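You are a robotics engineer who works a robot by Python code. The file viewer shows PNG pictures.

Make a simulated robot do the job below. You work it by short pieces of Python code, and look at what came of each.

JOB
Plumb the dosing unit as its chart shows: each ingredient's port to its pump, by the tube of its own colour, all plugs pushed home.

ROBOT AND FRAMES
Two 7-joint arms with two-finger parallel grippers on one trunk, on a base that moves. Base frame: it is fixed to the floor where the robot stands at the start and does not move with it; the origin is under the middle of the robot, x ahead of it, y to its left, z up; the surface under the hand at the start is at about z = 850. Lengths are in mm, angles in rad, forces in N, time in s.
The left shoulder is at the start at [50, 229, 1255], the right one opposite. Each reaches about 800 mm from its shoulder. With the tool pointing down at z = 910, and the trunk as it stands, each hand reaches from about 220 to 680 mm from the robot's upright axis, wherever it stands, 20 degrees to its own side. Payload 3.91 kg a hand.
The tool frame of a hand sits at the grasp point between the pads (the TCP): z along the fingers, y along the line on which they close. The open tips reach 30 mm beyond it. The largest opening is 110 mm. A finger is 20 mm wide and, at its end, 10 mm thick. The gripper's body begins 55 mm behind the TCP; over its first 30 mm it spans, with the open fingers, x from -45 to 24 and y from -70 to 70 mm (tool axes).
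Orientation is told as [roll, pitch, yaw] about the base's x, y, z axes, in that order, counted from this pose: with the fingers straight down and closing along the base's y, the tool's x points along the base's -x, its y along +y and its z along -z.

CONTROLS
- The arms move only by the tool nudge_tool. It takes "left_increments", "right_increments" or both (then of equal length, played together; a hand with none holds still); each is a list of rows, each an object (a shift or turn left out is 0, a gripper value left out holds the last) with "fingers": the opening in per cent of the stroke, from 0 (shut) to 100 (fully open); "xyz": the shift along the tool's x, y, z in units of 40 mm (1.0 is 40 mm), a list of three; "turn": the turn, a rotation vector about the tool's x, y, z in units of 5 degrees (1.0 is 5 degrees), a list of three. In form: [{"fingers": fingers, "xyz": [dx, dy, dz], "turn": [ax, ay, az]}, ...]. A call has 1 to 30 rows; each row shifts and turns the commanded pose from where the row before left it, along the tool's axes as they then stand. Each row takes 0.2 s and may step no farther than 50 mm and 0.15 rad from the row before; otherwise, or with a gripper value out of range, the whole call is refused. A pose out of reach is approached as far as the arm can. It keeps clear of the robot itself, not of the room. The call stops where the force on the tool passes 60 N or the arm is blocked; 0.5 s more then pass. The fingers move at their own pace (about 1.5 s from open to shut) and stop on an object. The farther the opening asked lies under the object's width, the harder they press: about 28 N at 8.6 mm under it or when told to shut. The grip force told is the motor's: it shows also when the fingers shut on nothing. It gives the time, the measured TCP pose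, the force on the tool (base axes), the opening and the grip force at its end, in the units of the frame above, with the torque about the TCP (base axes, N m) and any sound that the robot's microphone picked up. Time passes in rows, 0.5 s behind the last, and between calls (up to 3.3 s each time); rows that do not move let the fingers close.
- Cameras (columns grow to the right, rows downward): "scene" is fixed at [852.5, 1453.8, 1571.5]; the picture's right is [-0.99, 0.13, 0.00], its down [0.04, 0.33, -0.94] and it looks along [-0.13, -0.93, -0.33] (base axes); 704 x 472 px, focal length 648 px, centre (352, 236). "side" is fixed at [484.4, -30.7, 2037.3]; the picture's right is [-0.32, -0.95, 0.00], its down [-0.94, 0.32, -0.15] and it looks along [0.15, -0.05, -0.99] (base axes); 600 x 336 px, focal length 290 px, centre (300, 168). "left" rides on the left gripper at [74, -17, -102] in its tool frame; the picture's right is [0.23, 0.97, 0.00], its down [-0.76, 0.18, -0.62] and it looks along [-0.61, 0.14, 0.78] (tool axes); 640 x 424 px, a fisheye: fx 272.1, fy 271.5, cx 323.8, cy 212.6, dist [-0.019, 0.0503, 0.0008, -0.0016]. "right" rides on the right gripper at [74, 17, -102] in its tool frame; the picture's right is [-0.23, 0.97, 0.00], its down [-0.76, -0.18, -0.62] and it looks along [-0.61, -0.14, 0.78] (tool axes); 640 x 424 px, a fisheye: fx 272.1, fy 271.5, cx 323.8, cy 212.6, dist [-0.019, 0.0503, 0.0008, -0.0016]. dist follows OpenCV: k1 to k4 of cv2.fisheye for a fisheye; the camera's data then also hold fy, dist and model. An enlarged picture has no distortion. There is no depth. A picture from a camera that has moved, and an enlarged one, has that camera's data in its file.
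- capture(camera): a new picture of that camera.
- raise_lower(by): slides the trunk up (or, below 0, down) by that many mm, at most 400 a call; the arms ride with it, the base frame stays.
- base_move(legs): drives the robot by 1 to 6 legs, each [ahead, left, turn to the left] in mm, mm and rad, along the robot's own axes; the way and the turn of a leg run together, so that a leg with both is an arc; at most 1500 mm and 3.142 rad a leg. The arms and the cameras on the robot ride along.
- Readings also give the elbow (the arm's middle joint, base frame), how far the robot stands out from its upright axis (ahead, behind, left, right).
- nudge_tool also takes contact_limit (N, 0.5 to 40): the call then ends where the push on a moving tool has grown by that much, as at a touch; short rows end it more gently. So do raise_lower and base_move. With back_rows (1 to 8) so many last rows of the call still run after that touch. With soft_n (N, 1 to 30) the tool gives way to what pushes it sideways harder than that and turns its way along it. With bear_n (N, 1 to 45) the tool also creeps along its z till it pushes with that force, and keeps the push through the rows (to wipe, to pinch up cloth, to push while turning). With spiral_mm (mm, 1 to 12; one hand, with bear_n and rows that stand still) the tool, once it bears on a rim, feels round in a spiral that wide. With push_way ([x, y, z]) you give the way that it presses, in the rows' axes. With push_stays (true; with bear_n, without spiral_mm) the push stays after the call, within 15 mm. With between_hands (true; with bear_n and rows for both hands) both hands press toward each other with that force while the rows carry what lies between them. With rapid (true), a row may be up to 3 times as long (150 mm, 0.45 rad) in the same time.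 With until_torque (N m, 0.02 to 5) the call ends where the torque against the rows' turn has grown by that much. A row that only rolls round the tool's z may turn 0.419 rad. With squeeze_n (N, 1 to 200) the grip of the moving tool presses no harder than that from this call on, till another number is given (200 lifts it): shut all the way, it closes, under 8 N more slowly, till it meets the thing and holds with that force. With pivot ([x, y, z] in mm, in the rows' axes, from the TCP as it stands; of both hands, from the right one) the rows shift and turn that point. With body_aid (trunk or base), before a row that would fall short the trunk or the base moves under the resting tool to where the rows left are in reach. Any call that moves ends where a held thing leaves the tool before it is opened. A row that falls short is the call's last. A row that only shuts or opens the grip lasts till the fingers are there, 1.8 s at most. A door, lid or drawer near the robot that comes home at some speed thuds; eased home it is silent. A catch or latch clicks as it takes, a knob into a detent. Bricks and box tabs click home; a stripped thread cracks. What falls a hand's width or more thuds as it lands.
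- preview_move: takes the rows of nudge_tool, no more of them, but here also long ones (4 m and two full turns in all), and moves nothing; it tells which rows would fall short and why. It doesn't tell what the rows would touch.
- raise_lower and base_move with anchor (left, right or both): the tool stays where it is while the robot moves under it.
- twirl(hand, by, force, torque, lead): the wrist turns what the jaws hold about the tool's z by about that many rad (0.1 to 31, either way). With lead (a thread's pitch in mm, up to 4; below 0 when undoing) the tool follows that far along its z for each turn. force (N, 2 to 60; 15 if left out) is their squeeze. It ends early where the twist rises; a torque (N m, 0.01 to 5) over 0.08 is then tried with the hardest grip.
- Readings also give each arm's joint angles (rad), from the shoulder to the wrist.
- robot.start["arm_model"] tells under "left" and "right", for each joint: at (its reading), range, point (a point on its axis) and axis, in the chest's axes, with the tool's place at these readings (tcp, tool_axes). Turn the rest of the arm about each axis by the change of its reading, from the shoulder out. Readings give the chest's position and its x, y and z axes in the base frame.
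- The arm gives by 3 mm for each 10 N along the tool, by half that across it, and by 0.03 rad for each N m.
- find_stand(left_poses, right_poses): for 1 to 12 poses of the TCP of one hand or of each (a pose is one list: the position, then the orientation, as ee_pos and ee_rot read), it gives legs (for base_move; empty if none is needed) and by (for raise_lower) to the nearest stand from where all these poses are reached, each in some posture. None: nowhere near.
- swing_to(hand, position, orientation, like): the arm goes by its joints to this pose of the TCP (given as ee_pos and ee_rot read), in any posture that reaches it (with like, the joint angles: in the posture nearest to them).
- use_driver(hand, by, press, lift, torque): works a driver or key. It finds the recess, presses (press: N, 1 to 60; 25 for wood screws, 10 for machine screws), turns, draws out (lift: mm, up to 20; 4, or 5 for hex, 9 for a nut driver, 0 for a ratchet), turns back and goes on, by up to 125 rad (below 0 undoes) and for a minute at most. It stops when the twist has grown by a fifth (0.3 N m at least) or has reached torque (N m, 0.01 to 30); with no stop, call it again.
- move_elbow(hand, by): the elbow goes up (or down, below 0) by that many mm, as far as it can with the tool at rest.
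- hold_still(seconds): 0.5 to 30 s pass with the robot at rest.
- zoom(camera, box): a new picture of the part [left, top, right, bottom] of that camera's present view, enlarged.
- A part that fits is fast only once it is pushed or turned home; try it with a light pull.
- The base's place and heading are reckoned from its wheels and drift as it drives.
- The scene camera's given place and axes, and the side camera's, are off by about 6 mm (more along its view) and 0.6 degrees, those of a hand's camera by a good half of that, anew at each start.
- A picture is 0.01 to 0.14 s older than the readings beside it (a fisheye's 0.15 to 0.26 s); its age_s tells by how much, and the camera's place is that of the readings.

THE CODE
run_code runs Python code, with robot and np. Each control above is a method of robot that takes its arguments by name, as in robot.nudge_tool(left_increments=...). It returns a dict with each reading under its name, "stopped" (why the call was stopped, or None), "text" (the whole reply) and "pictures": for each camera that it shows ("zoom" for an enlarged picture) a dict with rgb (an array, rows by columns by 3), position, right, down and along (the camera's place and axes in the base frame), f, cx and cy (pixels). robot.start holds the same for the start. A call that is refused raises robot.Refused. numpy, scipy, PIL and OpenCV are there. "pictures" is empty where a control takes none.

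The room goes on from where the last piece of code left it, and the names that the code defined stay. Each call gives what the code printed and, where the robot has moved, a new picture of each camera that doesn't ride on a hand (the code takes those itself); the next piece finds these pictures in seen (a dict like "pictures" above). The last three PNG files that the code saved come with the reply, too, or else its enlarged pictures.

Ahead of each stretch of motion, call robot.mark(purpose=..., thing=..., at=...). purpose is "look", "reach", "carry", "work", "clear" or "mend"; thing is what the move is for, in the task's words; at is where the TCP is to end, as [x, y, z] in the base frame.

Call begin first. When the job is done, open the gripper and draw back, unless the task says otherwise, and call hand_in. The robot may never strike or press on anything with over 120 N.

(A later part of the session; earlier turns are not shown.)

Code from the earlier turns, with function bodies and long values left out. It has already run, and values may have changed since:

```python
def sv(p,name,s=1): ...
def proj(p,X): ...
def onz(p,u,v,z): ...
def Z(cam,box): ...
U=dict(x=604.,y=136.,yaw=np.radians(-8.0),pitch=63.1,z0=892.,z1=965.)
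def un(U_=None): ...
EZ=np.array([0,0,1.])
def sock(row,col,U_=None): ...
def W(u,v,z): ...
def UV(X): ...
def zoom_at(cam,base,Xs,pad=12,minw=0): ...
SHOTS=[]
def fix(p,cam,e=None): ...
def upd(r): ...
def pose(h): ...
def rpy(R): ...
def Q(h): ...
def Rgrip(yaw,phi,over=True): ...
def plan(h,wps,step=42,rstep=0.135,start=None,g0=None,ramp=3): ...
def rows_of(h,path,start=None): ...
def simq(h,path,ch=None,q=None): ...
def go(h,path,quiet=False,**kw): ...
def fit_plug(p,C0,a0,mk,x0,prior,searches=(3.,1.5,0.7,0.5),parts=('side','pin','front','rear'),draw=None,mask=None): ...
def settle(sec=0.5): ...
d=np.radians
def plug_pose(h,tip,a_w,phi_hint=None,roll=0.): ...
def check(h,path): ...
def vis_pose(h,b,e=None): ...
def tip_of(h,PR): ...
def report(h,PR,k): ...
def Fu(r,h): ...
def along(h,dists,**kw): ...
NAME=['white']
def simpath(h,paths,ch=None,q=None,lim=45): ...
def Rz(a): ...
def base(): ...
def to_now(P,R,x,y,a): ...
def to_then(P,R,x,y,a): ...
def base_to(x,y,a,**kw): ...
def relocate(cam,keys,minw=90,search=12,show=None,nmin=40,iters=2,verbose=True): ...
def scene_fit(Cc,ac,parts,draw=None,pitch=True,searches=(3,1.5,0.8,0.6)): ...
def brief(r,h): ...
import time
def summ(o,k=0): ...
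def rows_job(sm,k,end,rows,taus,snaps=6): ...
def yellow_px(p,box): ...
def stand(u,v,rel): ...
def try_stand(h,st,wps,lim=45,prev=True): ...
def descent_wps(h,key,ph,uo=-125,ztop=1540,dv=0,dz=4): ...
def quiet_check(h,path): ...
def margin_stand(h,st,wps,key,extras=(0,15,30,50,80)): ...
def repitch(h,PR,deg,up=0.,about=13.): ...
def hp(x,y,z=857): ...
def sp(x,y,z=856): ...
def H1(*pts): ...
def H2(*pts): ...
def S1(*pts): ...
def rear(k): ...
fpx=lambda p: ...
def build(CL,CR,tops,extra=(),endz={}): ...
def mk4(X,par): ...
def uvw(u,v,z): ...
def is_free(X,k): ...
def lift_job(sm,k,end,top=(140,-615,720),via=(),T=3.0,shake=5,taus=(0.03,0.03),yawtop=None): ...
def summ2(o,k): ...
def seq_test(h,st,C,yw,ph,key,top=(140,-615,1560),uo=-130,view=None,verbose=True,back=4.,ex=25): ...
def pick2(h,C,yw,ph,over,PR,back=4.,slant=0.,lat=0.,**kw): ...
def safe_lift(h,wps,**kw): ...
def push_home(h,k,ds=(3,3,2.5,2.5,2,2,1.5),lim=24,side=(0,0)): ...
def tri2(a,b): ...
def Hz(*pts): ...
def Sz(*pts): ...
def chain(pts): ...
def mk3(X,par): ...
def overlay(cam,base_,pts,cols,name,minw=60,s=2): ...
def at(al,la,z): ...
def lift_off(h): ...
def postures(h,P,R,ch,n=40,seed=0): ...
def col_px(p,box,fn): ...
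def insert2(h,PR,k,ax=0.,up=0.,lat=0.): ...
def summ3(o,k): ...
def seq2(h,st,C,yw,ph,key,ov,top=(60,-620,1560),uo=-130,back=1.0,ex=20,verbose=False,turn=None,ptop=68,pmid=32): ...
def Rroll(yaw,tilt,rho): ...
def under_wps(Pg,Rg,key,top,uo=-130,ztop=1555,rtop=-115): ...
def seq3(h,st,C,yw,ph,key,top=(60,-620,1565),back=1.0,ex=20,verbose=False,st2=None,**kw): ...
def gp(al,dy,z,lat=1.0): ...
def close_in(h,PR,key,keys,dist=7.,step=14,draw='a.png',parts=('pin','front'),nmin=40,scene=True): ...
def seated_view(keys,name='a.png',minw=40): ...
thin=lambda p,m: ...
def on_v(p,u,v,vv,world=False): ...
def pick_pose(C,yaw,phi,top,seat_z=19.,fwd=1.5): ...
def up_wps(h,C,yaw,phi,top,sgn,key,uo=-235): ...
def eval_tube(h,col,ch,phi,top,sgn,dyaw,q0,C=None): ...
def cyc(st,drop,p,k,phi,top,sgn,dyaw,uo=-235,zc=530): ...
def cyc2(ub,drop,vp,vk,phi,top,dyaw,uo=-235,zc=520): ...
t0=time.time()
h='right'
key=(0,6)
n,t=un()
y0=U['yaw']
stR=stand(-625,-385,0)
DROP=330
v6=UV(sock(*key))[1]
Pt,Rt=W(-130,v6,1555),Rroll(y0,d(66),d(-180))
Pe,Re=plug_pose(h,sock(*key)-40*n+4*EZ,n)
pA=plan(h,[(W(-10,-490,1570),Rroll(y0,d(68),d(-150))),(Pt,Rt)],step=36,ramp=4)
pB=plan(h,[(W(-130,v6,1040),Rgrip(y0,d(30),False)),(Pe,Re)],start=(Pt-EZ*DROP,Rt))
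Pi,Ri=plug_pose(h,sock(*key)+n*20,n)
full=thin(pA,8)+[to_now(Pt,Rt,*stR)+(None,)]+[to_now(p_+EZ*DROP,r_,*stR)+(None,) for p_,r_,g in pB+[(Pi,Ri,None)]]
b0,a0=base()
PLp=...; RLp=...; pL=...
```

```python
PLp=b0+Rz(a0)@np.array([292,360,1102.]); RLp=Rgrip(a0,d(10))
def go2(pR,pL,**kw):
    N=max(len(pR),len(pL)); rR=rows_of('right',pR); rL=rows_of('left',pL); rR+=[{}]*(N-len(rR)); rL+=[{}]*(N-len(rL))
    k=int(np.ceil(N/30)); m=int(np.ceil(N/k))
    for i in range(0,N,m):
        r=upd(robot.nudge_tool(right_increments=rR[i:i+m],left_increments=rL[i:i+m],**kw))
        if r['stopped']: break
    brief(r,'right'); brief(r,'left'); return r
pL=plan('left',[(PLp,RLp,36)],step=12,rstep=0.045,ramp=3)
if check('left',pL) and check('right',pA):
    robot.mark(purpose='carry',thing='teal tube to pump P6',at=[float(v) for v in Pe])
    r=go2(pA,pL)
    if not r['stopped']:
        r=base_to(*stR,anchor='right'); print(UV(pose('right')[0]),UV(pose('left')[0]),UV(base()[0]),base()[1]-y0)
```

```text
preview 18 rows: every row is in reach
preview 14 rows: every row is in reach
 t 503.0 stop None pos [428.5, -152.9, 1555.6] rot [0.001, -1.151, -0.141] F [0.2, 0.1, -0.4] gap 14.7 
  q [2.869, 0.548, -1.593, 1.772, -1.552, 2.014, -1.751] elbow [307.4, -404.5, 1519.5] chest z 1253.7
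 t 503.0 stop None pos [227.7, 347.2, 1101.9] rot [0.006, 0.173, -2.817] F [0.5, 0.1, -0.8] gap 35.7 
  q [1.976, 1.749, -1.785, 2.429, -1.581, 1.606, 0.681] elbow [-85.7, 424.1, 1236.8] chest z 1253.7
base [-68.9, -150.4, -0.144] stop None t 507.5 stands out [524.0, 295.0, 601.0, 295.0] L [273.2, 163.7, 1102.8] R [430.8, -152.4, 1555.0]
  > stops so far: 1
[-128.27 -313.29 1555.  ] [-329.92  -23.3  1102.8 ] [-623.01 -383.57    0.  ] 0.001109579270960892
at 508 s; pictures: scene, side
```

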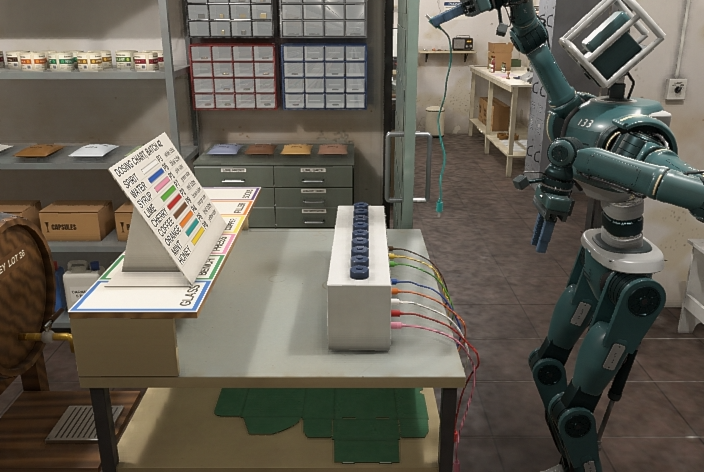

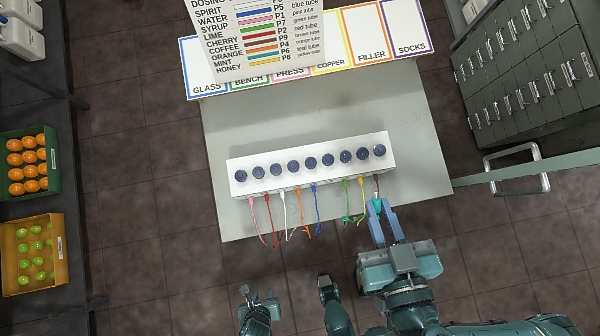

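```python
us=[]
for i in range(9):
    p=robot.capture(camera='scene')['pictures']['scene']; p=robot.capture(camera='scene')['pictures']['scene']
    u_,v_=col_px(p,(420,180,475,228),lambda r,g,b:(g>1.5*r)&(g>90)&(b>70)); us.append(on_v(fix(p,'scene'),u_,v_,-316,True))
us=np.array(us); print(us.round())
if us[:,0].mean()<-165:
    r=upd(robot.raise_lower(by=-DROP)); brief(r,'right'); print(r['stands out'],UV(pose('left')[0]))
```

```text
[[-161. -316. 1074.]
 [-161. -316. 1075.]
 [-161. -316. 1075.]
 [-161. -316. 1075.]
 [-161. -316. 1075.]
 [-161. -316. 1075.]
 [-161. -316. 1075.]
 [-161. -316. 1074.]
 [-161. -316. 1075.]]
at 509 s; pictures: none, as the robot has not moved
```

```python
r=upd(robot.raise_lower(by=-DROP)); brief(r,'right'); print(r['stands out'],UV(pose('left')[0]),UV(pose('right')[0]))
z1=Z('scene',[400,200,640,472]); sv(z1,'z1.png',1.5)
```

```text
t 513.9 stop None pos [430.4, -152.7, 1226.3] rot [-0.006, -1.155, -0.139] F [0.7, -1.0, -0.3] gap 14.7 
  q [2.534, -0.079, -1.588, 1.011, -1.731, 1.47, -2.046] elbow [130.3, -366.5, 1178.6] chest z 924.0
[524.0, 295.0, 601.0, 295.0] [-329.44  -22.43  772.8 ] [-128.62 -313.65 1226.3 ]
at 514 s; pictures: scene, side, z1.png
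```

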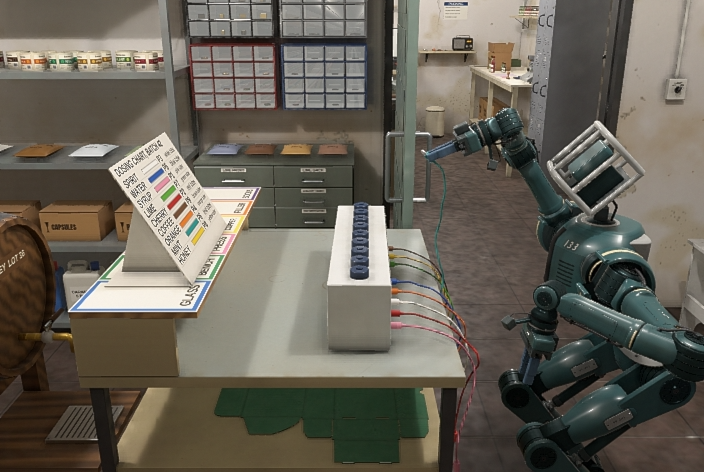

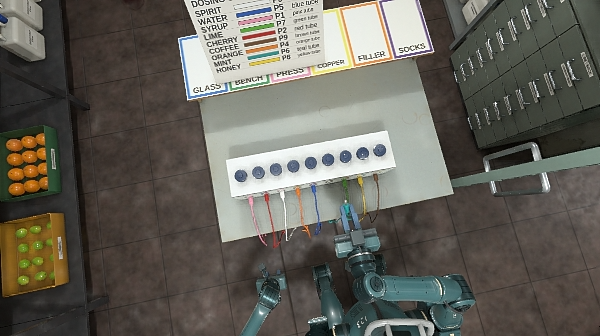

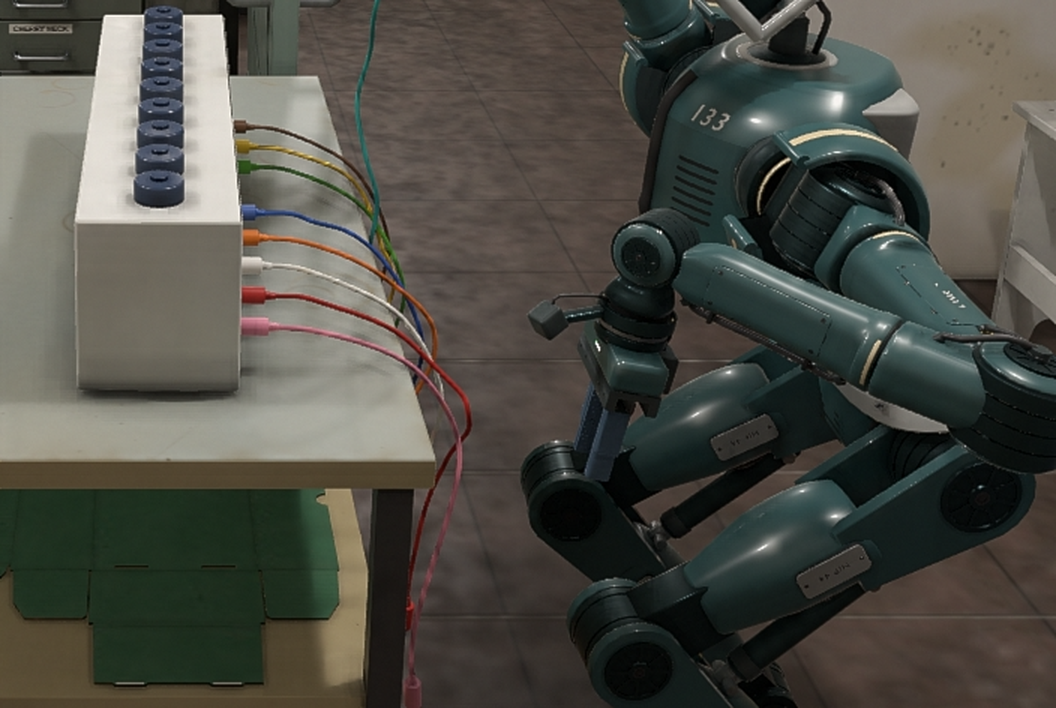

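```python
pB=plan(h,[(W(-132,v6,1040),Rgrip(y0,d(32),False)),(Pe,Re)],step=36,ramp=3); simpath(h,[('desc',pB)],lim=50)
if check(h,pB+[(Pi,Ri,None)]):
    go(h,pB); settle(); sv(robot.capture(camera=h)['pictures'][h],'b.png',1.3)
    si,b=relocate(h,[(0,6),(0,4),(0,5),(0,7),(0,8),(1,2),(1,3),(0,2)],iters=4,show='c.png',nmin=30); PR=vis_pose(h,b,SHOTS[si]['e']); report(h,PR,key); report(h,pose(h),key)
    tp,aw=tip_of(h,PR); x=scene_fit(tp-28*aw,aw,('pin','front'),draw='a.png',pitch=True)
```

```text
desc 11 maxerr 0.0 end q [ 2.04 -0.03 -1.7   1.15 -1.51  1.46 -1.97] margin [0.46 0.34 0.86 1.   1.13 0.43 0.97] end elbow [ 228. -396. 1061.] 
    near: {'finger-table': 38}
preview 12 rows: every row is in reach
 t 516.8 stop None pos [481.9, -160.5, 918.5] rot [-0.003, -0.457, -0.145] F [0.0, 0.1, -0.6] gap 14.7 
  q [2.019, -0.038, -1.672, 1.141, -1.536, 1.475, -1.963] elbow [232.8, -394.3, 1054.3] chest z 924.0
  err [-0.03  1.9  -0.89] [-2.8 -0.6 -1.2]
right (0, 6) [ 0.2 -0. ] n36; (0, 4) [-0.1  0. ] n56; (0, 5) [-0.1  0. ] n58; (0, 7) [0.1 0. ] n28 REJ; (0, 8) [-0.1 -0. ] n56; (1, 3) [-0.1  0. ] n72; (0, 2) [0.1 0.1] n56
  U x,y,yaw 602.8 139.2 -0.1448 z0 891.8 e [ 0.01  0.11 -0.05  0.2   0.17  0.41]
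tip-socket (in,left,up) [-39.58   1.37   4.06] axis yaw,pitch deg [ 0.04 -0.01]
tip-socket (in,left,up) [-40.25   1.37   3.39] axis yaw,pitch deg [-0.09 -0.06]
scene fit up,axial [-1.5  -1.04] pitch deg -2.6 12 16
at 521 s; pictures: scene, side, b.png, c.png, a.png
```

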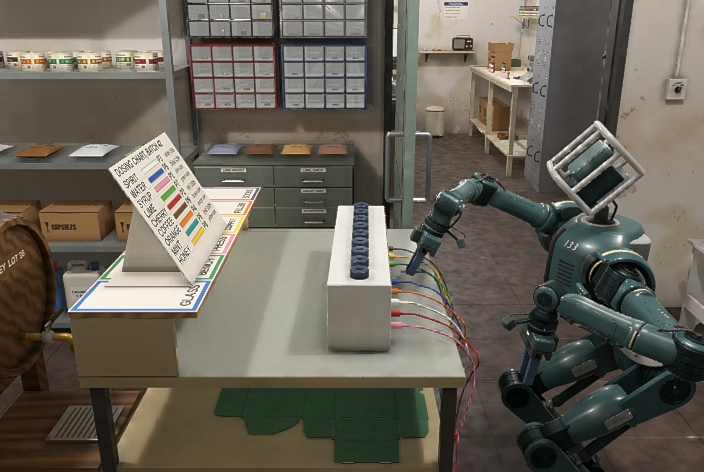

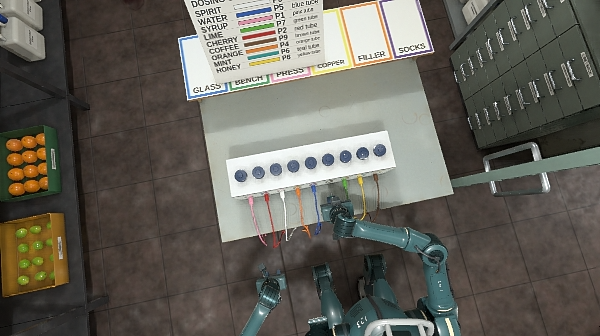

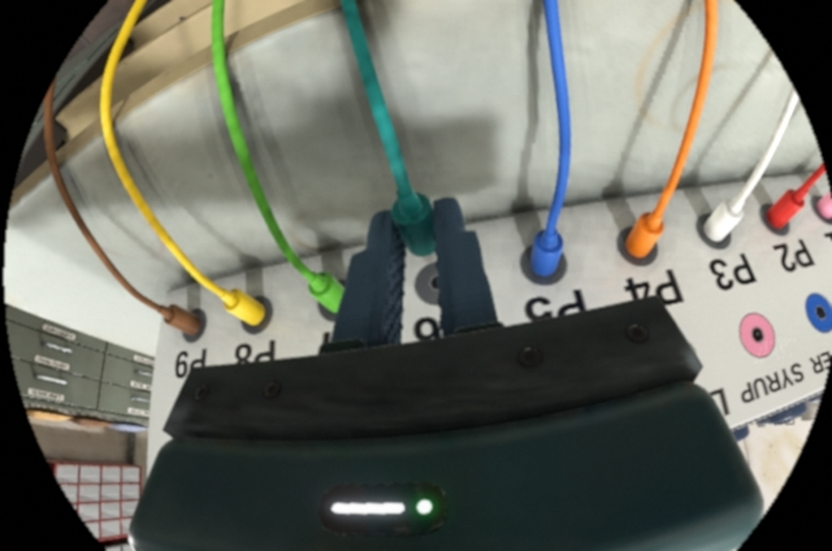

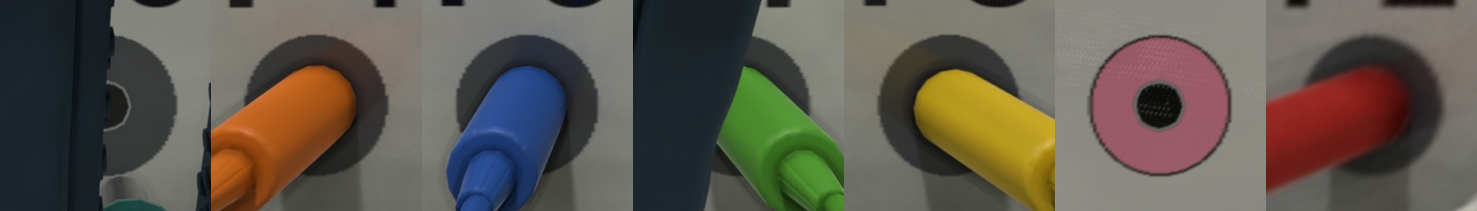

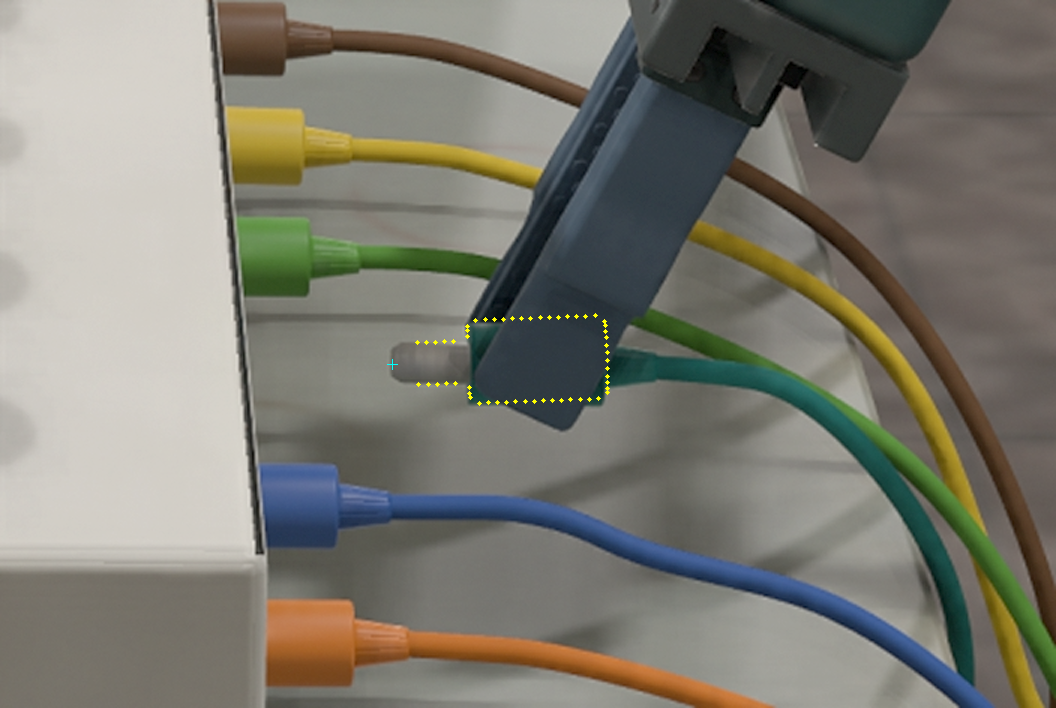

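```python
def push_home(h,k,ds=(3,3,2.5,2.5,2,2,1.5),lim=24,side=(0,0)):
    P,R=pose(h); n,t=un(); rows=[dict(xyz=[float(x) for x in R.T@(n*dd+(t*side[0]+EZ*side[1])*(i==0))/40]) for i,dd in enumerate(ds)]
    r=upd(robot.nudge_tool(**{h+'_increments':rows},contact_limit=lim)); brief(r,h); print('  F(in,left,up)',Fu(r,h)); report(h,pose(h),k)
    if 'snap' not in r['text']: print('NO SNAP'); return False
    f=-Fu(r,h)[0]; back=0.58*f+3.3
    r=along(h,[-back/3]*3+[0]); report(h,pose(h),k); return True
PR=close_in(h,PR,key,[(0,4),(0,5),(0,8),(1,3),(0,2),(1,2)],nmin=36)
tp,aw=tip_of(h,PR); dd=tp-sock(*key)
if abs(dd@t)<2.5 and abs(dd[2])<2: print(insert2(h,PR,key,ax=0.2,up=0.1,lat=-0.2))
seated_view([(0,5),(0,6),(0,7)],'c.png')
```

```text
t 526.1 stop None pos [514.5, -167.0, 915.0] rot [0.0, -0.456, -0.145] F [-1.6, 0.7, -0.2] gap 14.7 
  q [1.981, -0.091, -1.682, 0.967, -1.546, 1.456, -2.084] elbow [233.1, -377.7, 1042.8] chest z 924.0
right (0, 4) [-0.  -0.1] n54; (0, 5) [-0. -0.] n56; (0, 8) [-0.  -0.1] n57; (1, 3) [-0.1 -0.1] n72; (0, 2) [ 0.1 -0.1] n55
  U x,y,yaw 602.6 139.8 -0.1449 z0 891.8 e [-0.43  0.44  0.22  0.08 -0.07 -0.03]
tip-socket (in,left,up) [-6.61 -0.93 -0.19] axis yaw,pitch deg [0.07 0.02]
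tip-socket (in,left,up) [-6.72 -0.9  -0.45] axis yaw,pitch deg [0.05 0.  ]
  clearance {'finger-unit': 20, 'box-unit': 28}
scene fit up,axial [-1.27 -1.29] pitch deg 0.0 12 16
feel: stop False F [-5.59  0.9   1.8 ] depth 4.8
tip-socket (in,left,up) [4.42 0.1  0.28] axis yaw,pitch deg [ 0.13 -0.11]
 t 532.0 stop None pos [535.7, -169.3, 916.1] rot [-0.005, -0.436, -0.144] F [-26.2, -1.5, -0.1] gap 14.7 
  q [1.951, -0.175, -1.682, 0.752, -1.532, 1.468, -2.217] elbow [236.6, -356.9, 1033.2] chest z 923.6
  > heard: snap
  F(in,left,up) [-25.71  -5.27  -0.1 ]
tip-socket (in,left,up) [14.16  0.11  0.03] axis yaw,pitch deg [-0.07 -1.15]
 t 533.0 stop None pos [530.5, -168.7, 914.0] rot [0.006, -0.467, -0.142] F [11.4, 3.1, 0.9] gap 14.7 
  q [1.965, -0.117, -1.686, 0.883, -1.557, 1.435, -2.14] elbow [238.3, -373.3, 1038.1] chest z 922.9
  F(in,left,up) [10.83  4.71  0.9 ] T [0.08, -0.25, 0.17]
tip-socket (in,left,up) [ 9.66  0.44 -0.95] axis yaw,pitch deg [0.32 0.63]
True
at 533 s; pictures: scene, side, a.png, b.png, c.png
```

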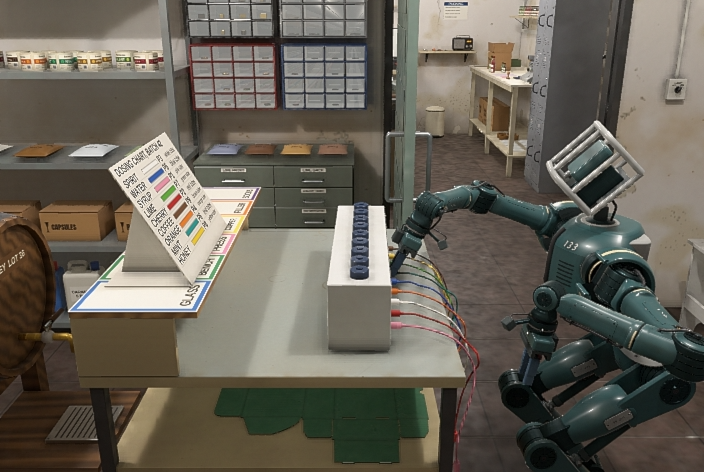

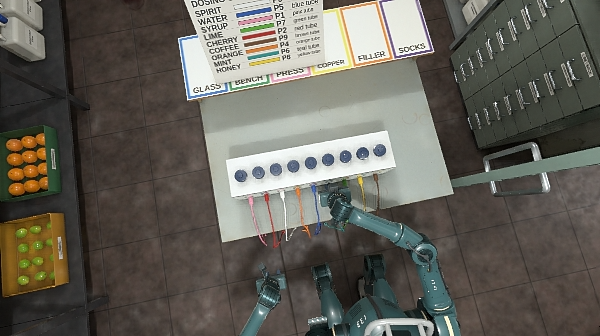

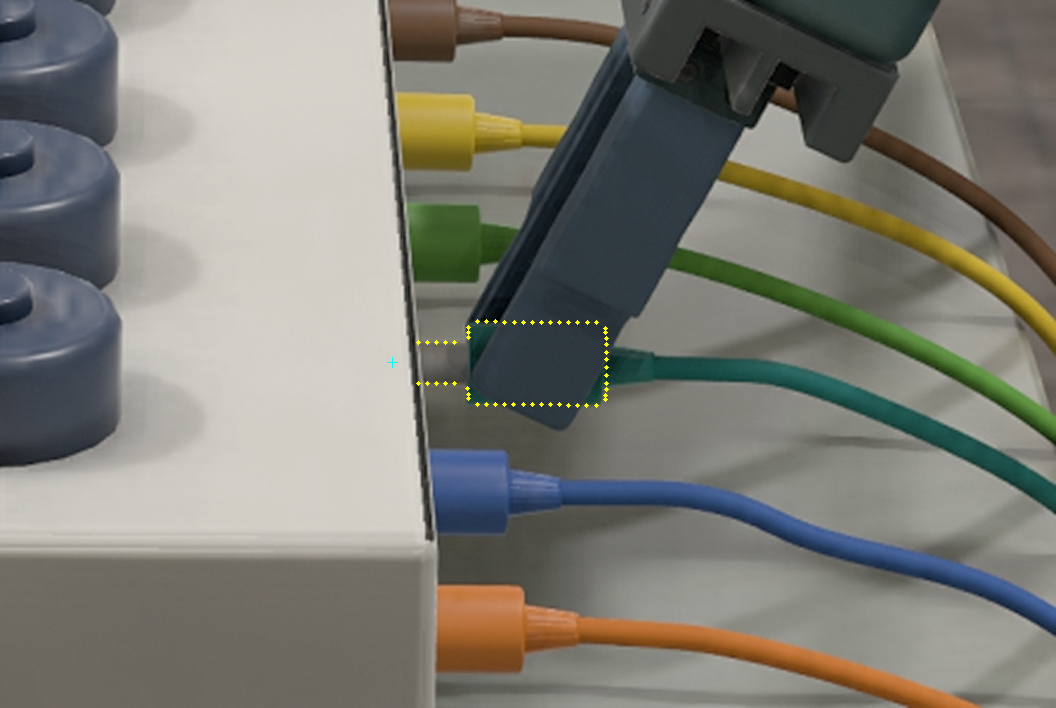

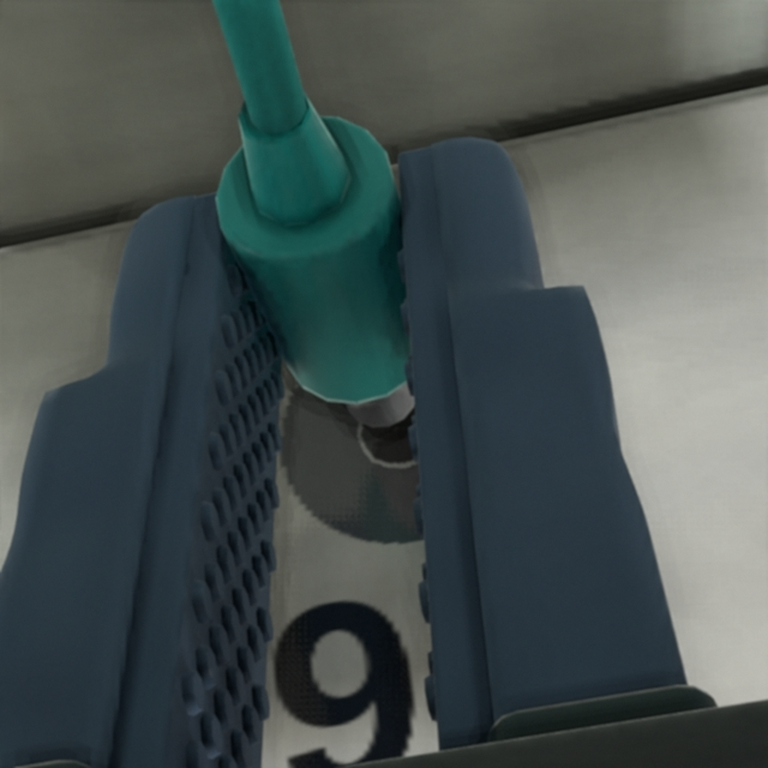

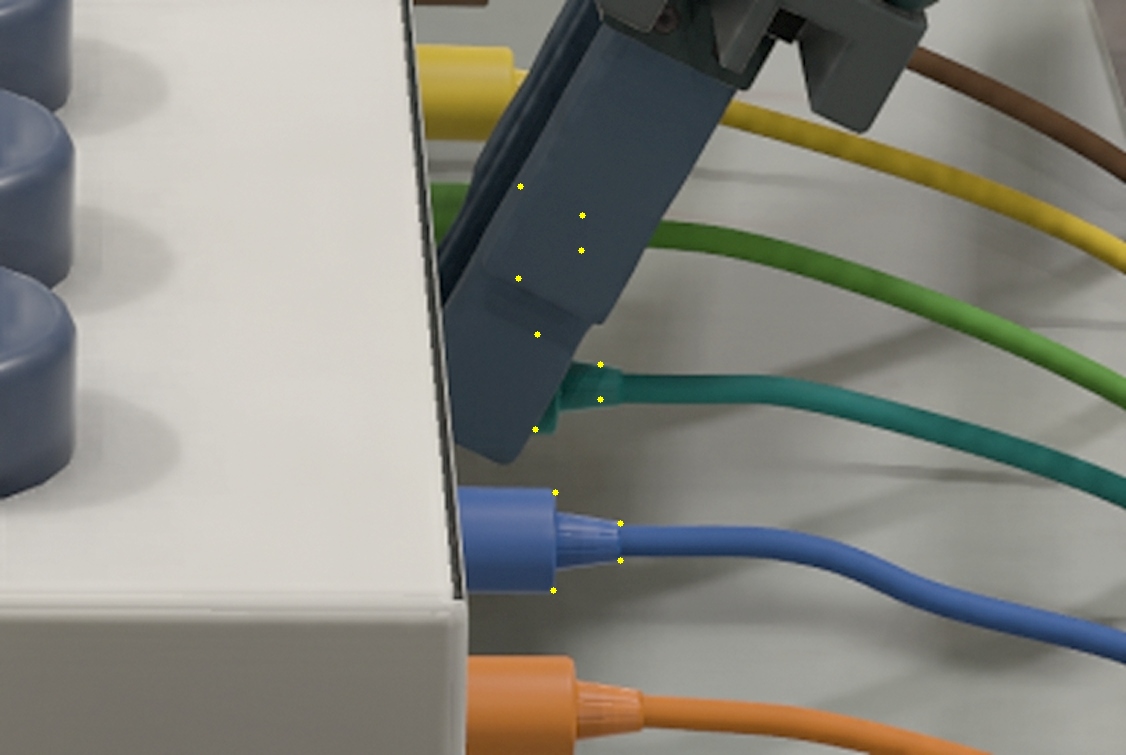

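```python
robot.mark(purpose='work',thing='teal plug home again in pump P6',at=[float(v) for v in Pi])
r=along(h,[4,4,3,2.5,2],contact_limit=34); report(h,pose(h),key)
seated_view([(0,5),(0,6),(0,7)],'c.png')
```

```text
t 534.3 stop None pos [534.9, -169.7, 916.0] rot [-0.001, -0.442, -0.146] F [-18.0, -0.6, 0.9] gap 14.7 
  q [1.953, -0.164, -1.681, 0.775, -1.539, 1.461, -2.203] elbow [238.4, -356.5, 1033.9] chest z 923.1
  F(in,left,up) [-17.72  -3.19   0.9 ] T [0.03, 0.31, -0.16]
tip-socket (in,left,up) [13.57 -0.32  0.15] axis yaw,pitch deg [-0.09 -0.8 ]
at 534 s; pictures: scene, side, c.png
```

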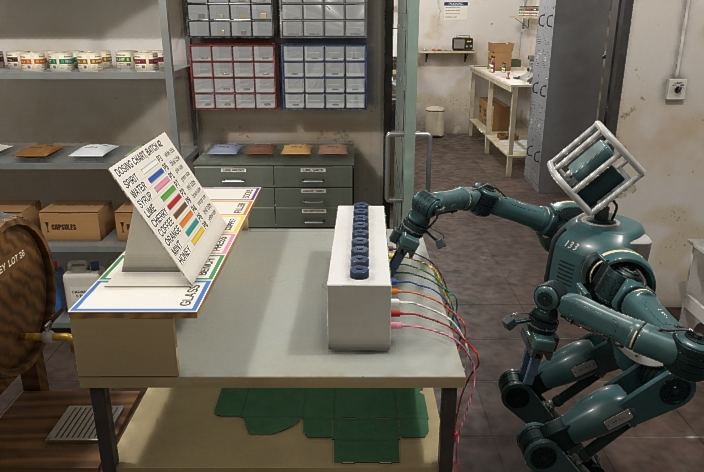

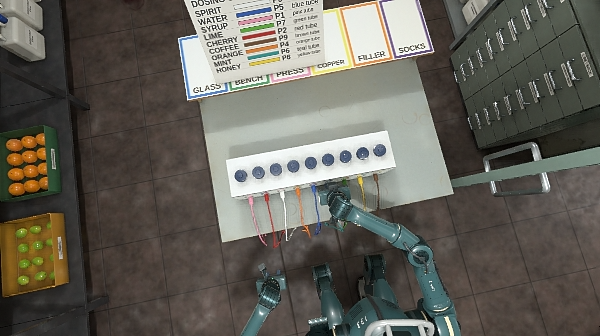

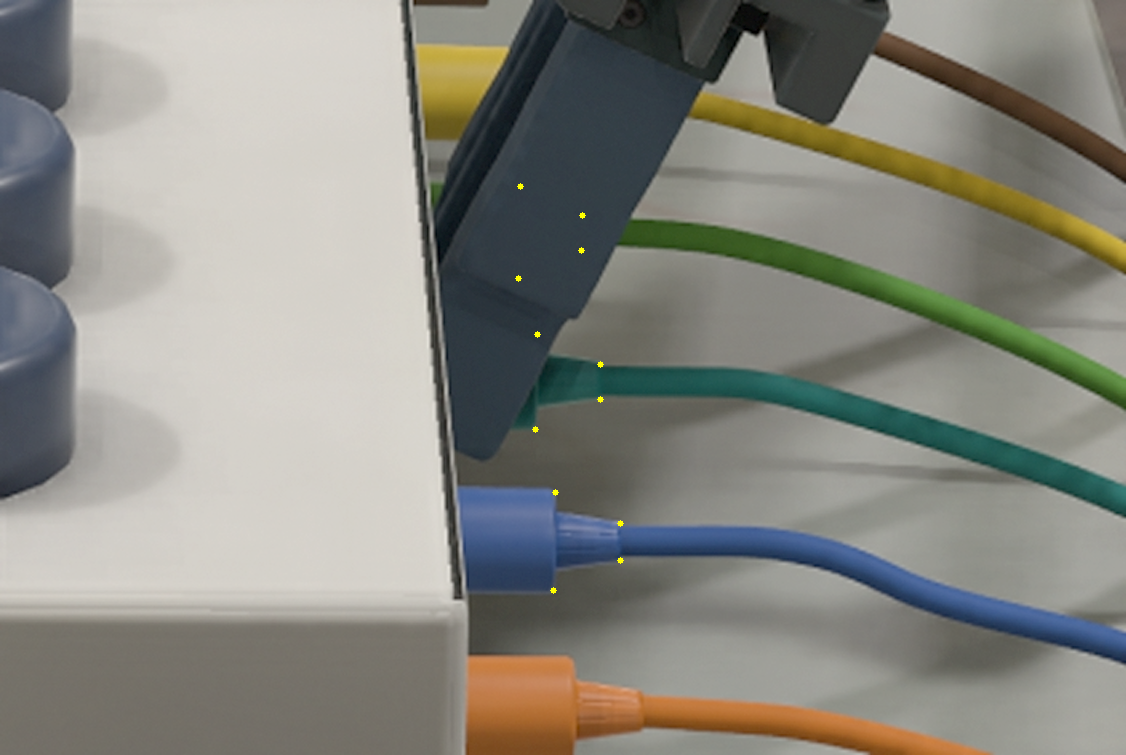

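```python
r=along(h,[-2.9,-2.9,-2.9,0]); report(h,pose(h),key)
seated_view([(0,5),(0,6),(0,7)],'c.png')
def push_home(h,k,ds=(3,3,2.5,2.5,2,2,1.5),lim=22,side=(0,0)):
    P,R=pose(h); n,t=un(); rows=[dict(xyz=[float(x) for x in R.T@(n*dd+(t*side[0]+EZ*side[1])*(i==0))/40]) for i,dd in enumerate(ds)]
    r=upd(robot.nudge_tool(**{h+'_increments':rows},contact_limit=lim)); brief(r,h); print('  F(in,left,up)',Fu(r,h)); report(h,pose(h),k)
    if 'snap' not in r['text']: print('NO SNAP'); return False
    f=-Fu(r,h)[0]; back=0.40*f+1.6
    r=along(h,[-back/3]*3+[0]); f2=Fu(r,h)[0]
    if f2<1.5:
        more=(4-f2)*np.clip(back/(f+f2),0.35,0.65); r=along(h,[-more/2]*2+[0])
    report(h,pose(h),k); return True
```

```text
t 535.6 stop None pos [534.8, -169.8, 913.5] rot [0.004, -0.461, -0.144] F [3.4, 2.5, 2.0] gap 14.7 
  q [1.958, -0.138, -1.684, 0.833, -1.552, 1.443, -2.169] elbow [239.3, -363.6, 1036.8] chest z 924.0
  F(in,left,up) [3.   2.96 2.  ] T [0.06, -0.06, 0.05]
tip-socket (in,left,up) [13.93 -0.18 -1.66] axis yaw,pitch deg [0.15 0.29]
at 536 s; pictures: scene, side, c.png
```

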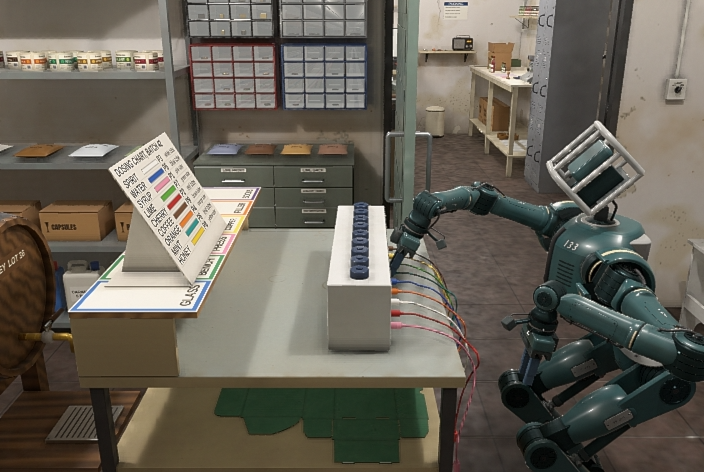

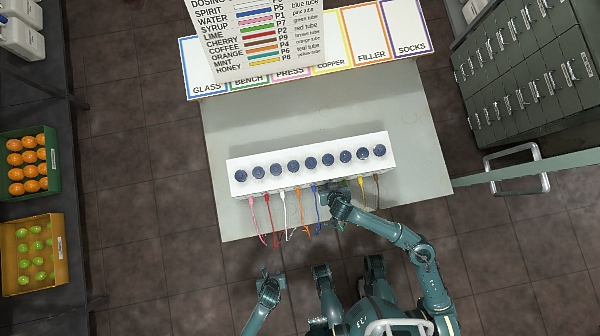

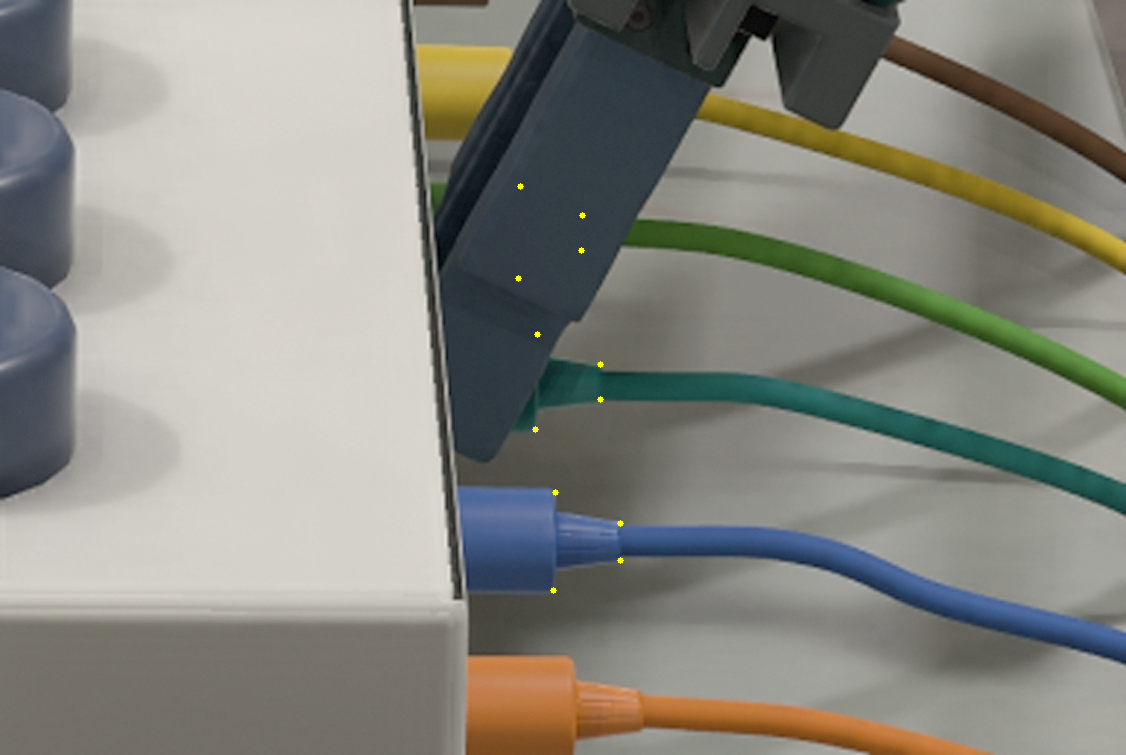

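```python
P,R=pose(h); rows=[dict(xyz=[float(x) for x in R.T@(n*dd+(t*0.6+EZ*0.5)*(i==0))/40]) for i,dd in enumerate([-3,-3,-3,-3,-2.5])]
r=upd(robot.nudge_tool(right_increments=rows)); brief(r,h); print(Fu(r,h)); report(h,pose(h),key)
tp,aw=tip_of(h,pose(h)); dep=(tp-sock(*key))@n
if r['right_finger_gap']>13 and not r['stopped']:
    r=along(h,[2.5,2.5,2.5],contact_limit=9); tp,aw=tip_of(h,pose(h)); dep=(tp-sock(*key))@n; print('depth',dep)
    if dep>2: print(push_home(h,key,ds=[(21.5-dep-0.4*max(0,-Fu(r,h)[0]))*x for x in (0.22,0.22,0.2,0.16,0.12,0.08)]))
seated_view([(0,5),(0,6),(0,7)],'c.png')
```

```text
t 536.9 stop None pos [519.7, -166.7, 915.5] rot [0.001, -0.456, -0.145] F [-0.5, -0.1, 0.1] gap 14.7 
  q [1.974, -0.106, -1.681, 0.927, -1.55, 1.456, -2.107] elbow [238.4, -373.6, 1044.5] chest z 924.0
  > heard: pop
[-0.48 -0.17  0.1 ]
tip-socket (in,left,up) [-1.57  0.56  0.15] axis yaw,pitch deg [0.02 0.  ]
 t 537.8 stop None pos [525.0, -167.9, 915.3] rot [0.003, -0.452, -0.143] F [-3.6, 0.5, 0.7] gap 14.7 
  q [1.967, -0.119, -1.681, 0.888, -1.546, 1.456, -2.135] elbow [237.8, -371.8, 1037.0] chest z 923.9
  F(in,left,up) [-3.63 -0.03  0.7 ] T [0.03, 0.11, 0.03]
depth 3.749037061382917
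 t 539.2 stop None pos [534.7, -168.9, 915.6] rot [-0.005, -0.44, -0.144] F [-22.1, -2.8, -0.7] gap 14.7 
  q [1.951, -0.171, -1.681, 0.761, -1.539, 1.466, -2.21] elbow [242.7, -353.0, 1037.5] chest z 924.0
  > heard: snap
  F(in,left,up) [-21.46  -5.96  -0.7 ]
tip-socket (in,left,up) [13.21  0.37 -0.32] axis yaw,pitch deg [-0.07 -0.92]
 t 540.1 stop None pos [535.2, -169.6, 914.1] rot [0.003, -0.463, -0.147] F [5.3, 0.1, 2.3] gap 14.7 
  q [1.96, -0.136, -1.684, 0.84, -1.557, 1.442, -2.161] elbow [239.2, -363.9, 1035.8] chest z 923.7
  F(in,left,up) [5.23 0.86 2.3 ] T [0.03, -0.08, 0.06]
tip-socket (in,left,up) [14.35 -0.07 -0.99] axis yaw,pitch deg [-0.04  0.4 ]
True
at 540 s; pictures: scene, side, c.png
```

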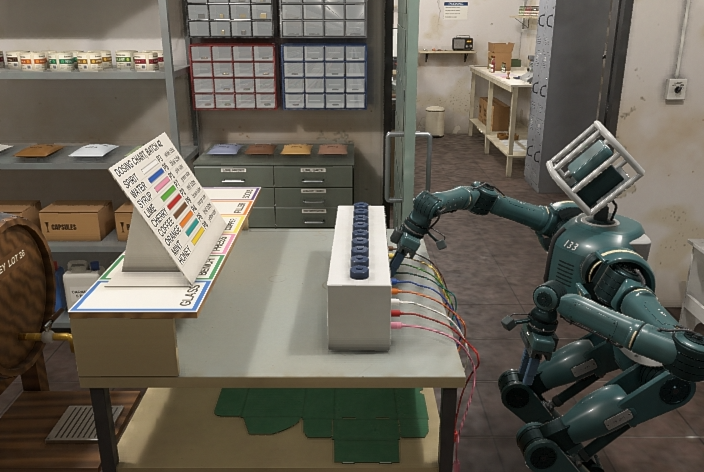

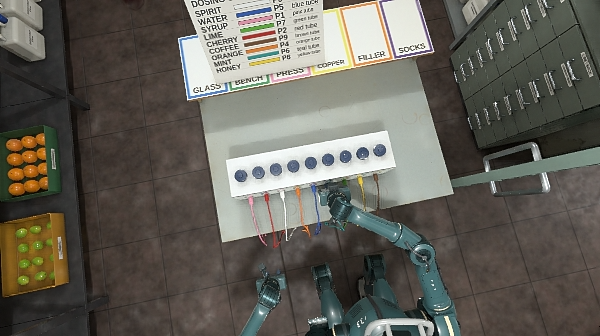

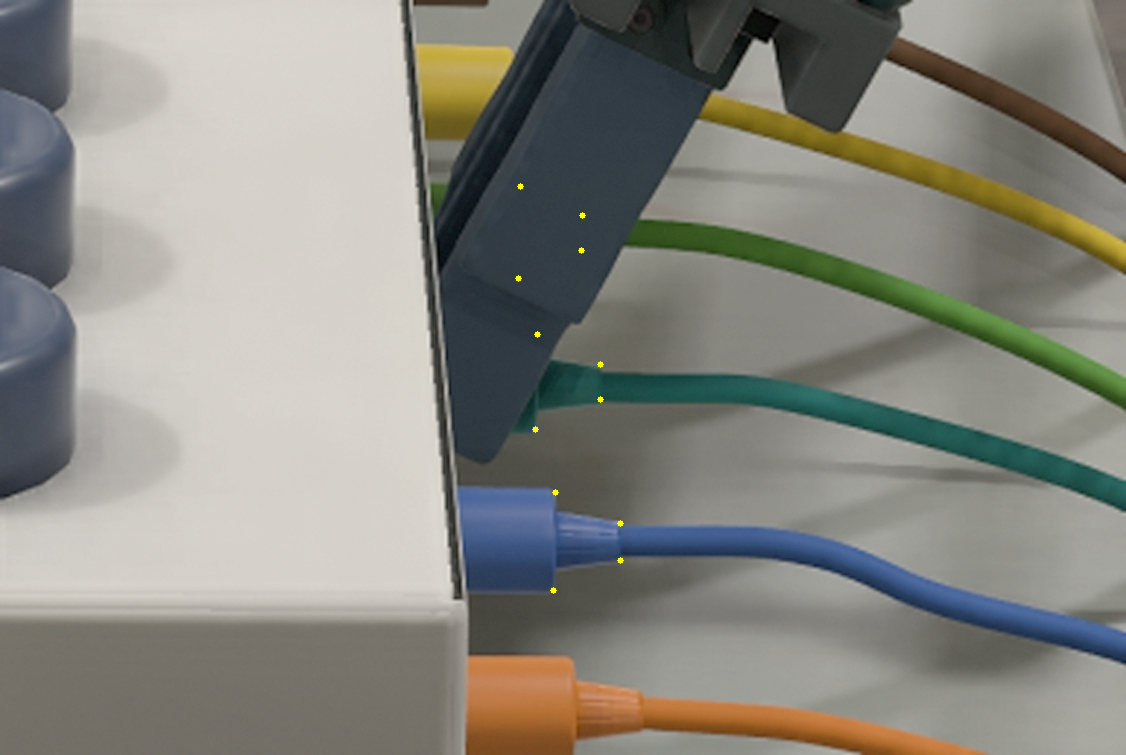

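```python
bL=robot.capture(camera='left')['pictures']['left']; sv(bL,'a.png',1.6)
pts=np.array([W(u,v,z_) for u in(-200,-140) for v in(-230,-530) for z_ in(490,580)]); print(proj(fix(bL,'left'),pts).round())
zL=zoom_at('left',fix(bL,'left'),pts,pad=5); sv(zL,'b.png',1.7); zLf=fix(zL,'left')
```

```text
[[464.  74.]
 [499.  76.]
 [573. 132.]
 [609. 145.]
 [474.  38.]
 [512.  33.]
 [583. 105.]
 [622. 115.]]
at 540 s; pictures: a.png, b.png
```

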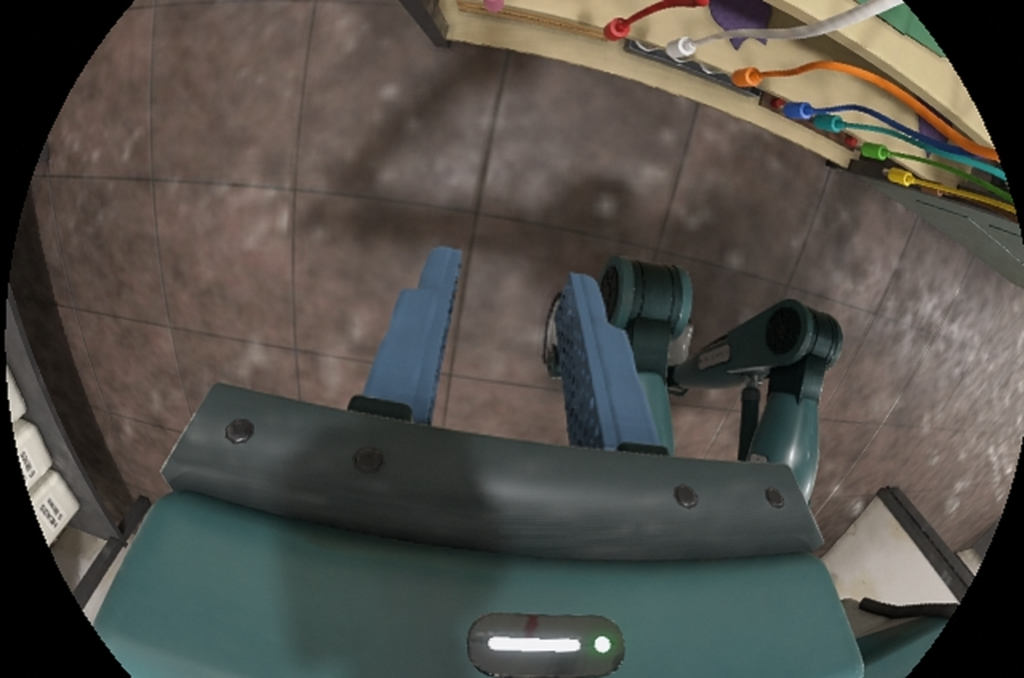

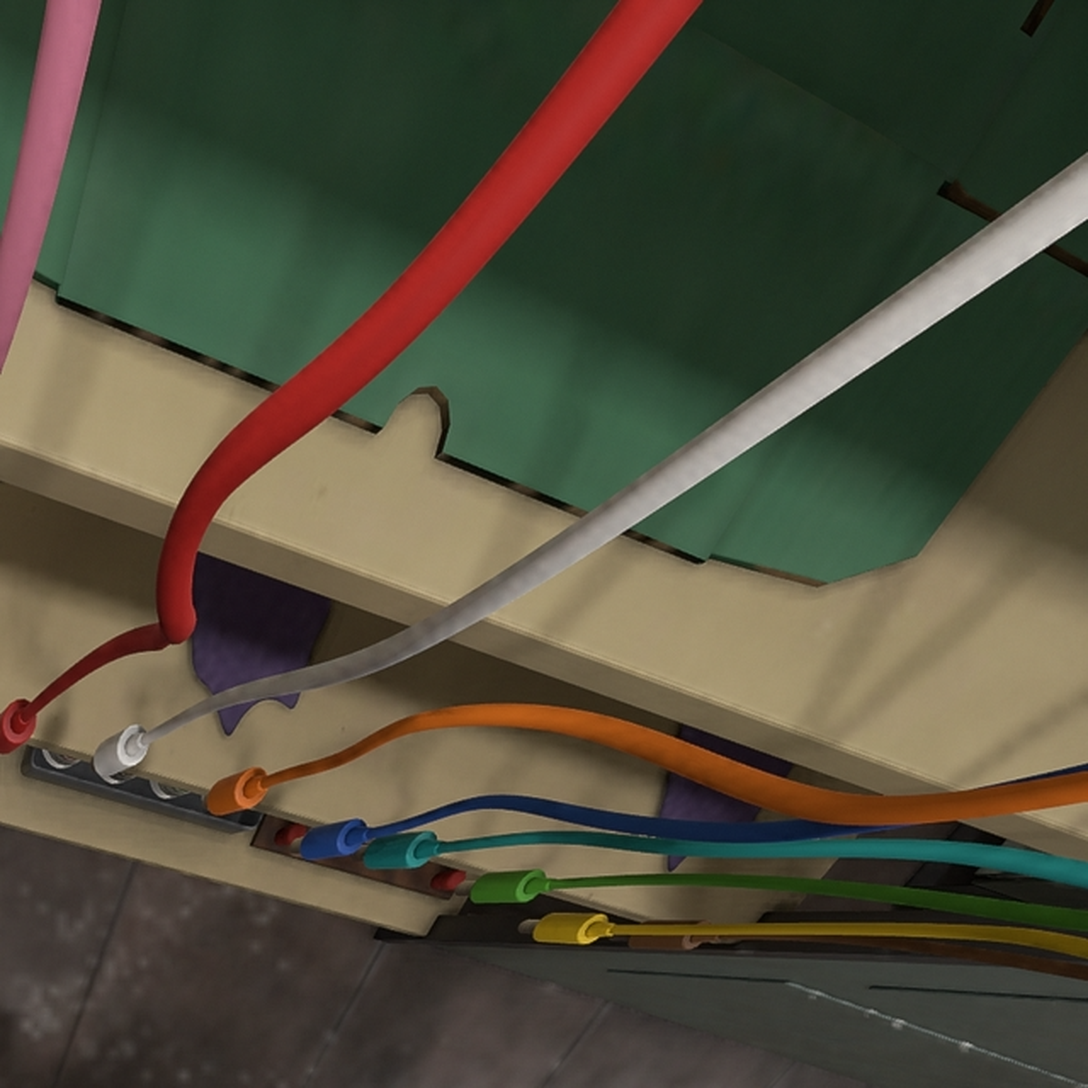

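```python
def on_zu(p,u,v,z_): return UV(onz(p,u,v,z_))
PXL={'red':(8,728),'white':(120,754),'orange':(236,794),'blue':(333,840),'teal':(400,852),'green':(508,886),'yellow':(570,928),'brown':(665,940)}
def hang_fit(ps,C0,a0=-EZ,searches=(3,1.5,0.8,0.6),draw=None,prior=None,parts=('side','front','rear'),mask=None):
    """fit a hanging plug in one picture; x = centre, two tilts"""
    e1=np.array([1.,0,0]); e2=np.array([0,1.,0])
    def mk(x): a=a0+e1*x[3]/50+e2*x[4]/50; return x[:3],a/np.linalg.norm(a),8.
    pr=prior or (lambda x:list((x[:3]-C0)/30)+[x[3]/8,x[4]/8])
    x,C,a,ni,nt=fit_plug(ps,C0,a0,mk,np.r_[C0,0,0],pr,searches=searches,draw=draw,parts=parts,mask=mask); return C,a,ni,nt
HANG={}
for k,(x_,y_) in PXL.items():
    print(k,[on_zu(zLf,x_/1.7,y_/1.7,z_).round() for z_ in (510,545)])
```

```text
red [array([-169.,  -82.,  510.]), array([-179.,  -75.,  545.])]
white [array([-166., -143.,  510.]), array([-176., -130.,  545.])]
orange [array([-167., -212.,  510.]), array([-177., -192.,  545.])]
blue [array([-173., -277.,  510.]), array([-182., -251.,  545.])]
teal [array([-169., -319.,  510.]), array([-179., -289.,  545.])]
green [array([-169., -394.,  510.]), array([-179., -358.,  545.])]
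yellow [array([-179., -450.,  510.]), array([-188., -408.,  545.])]
brown [array([-171., -516.,  510.]), array([-180., -468.,  545.])]
at 540 s; pictures: none, as the robot has not moved
```

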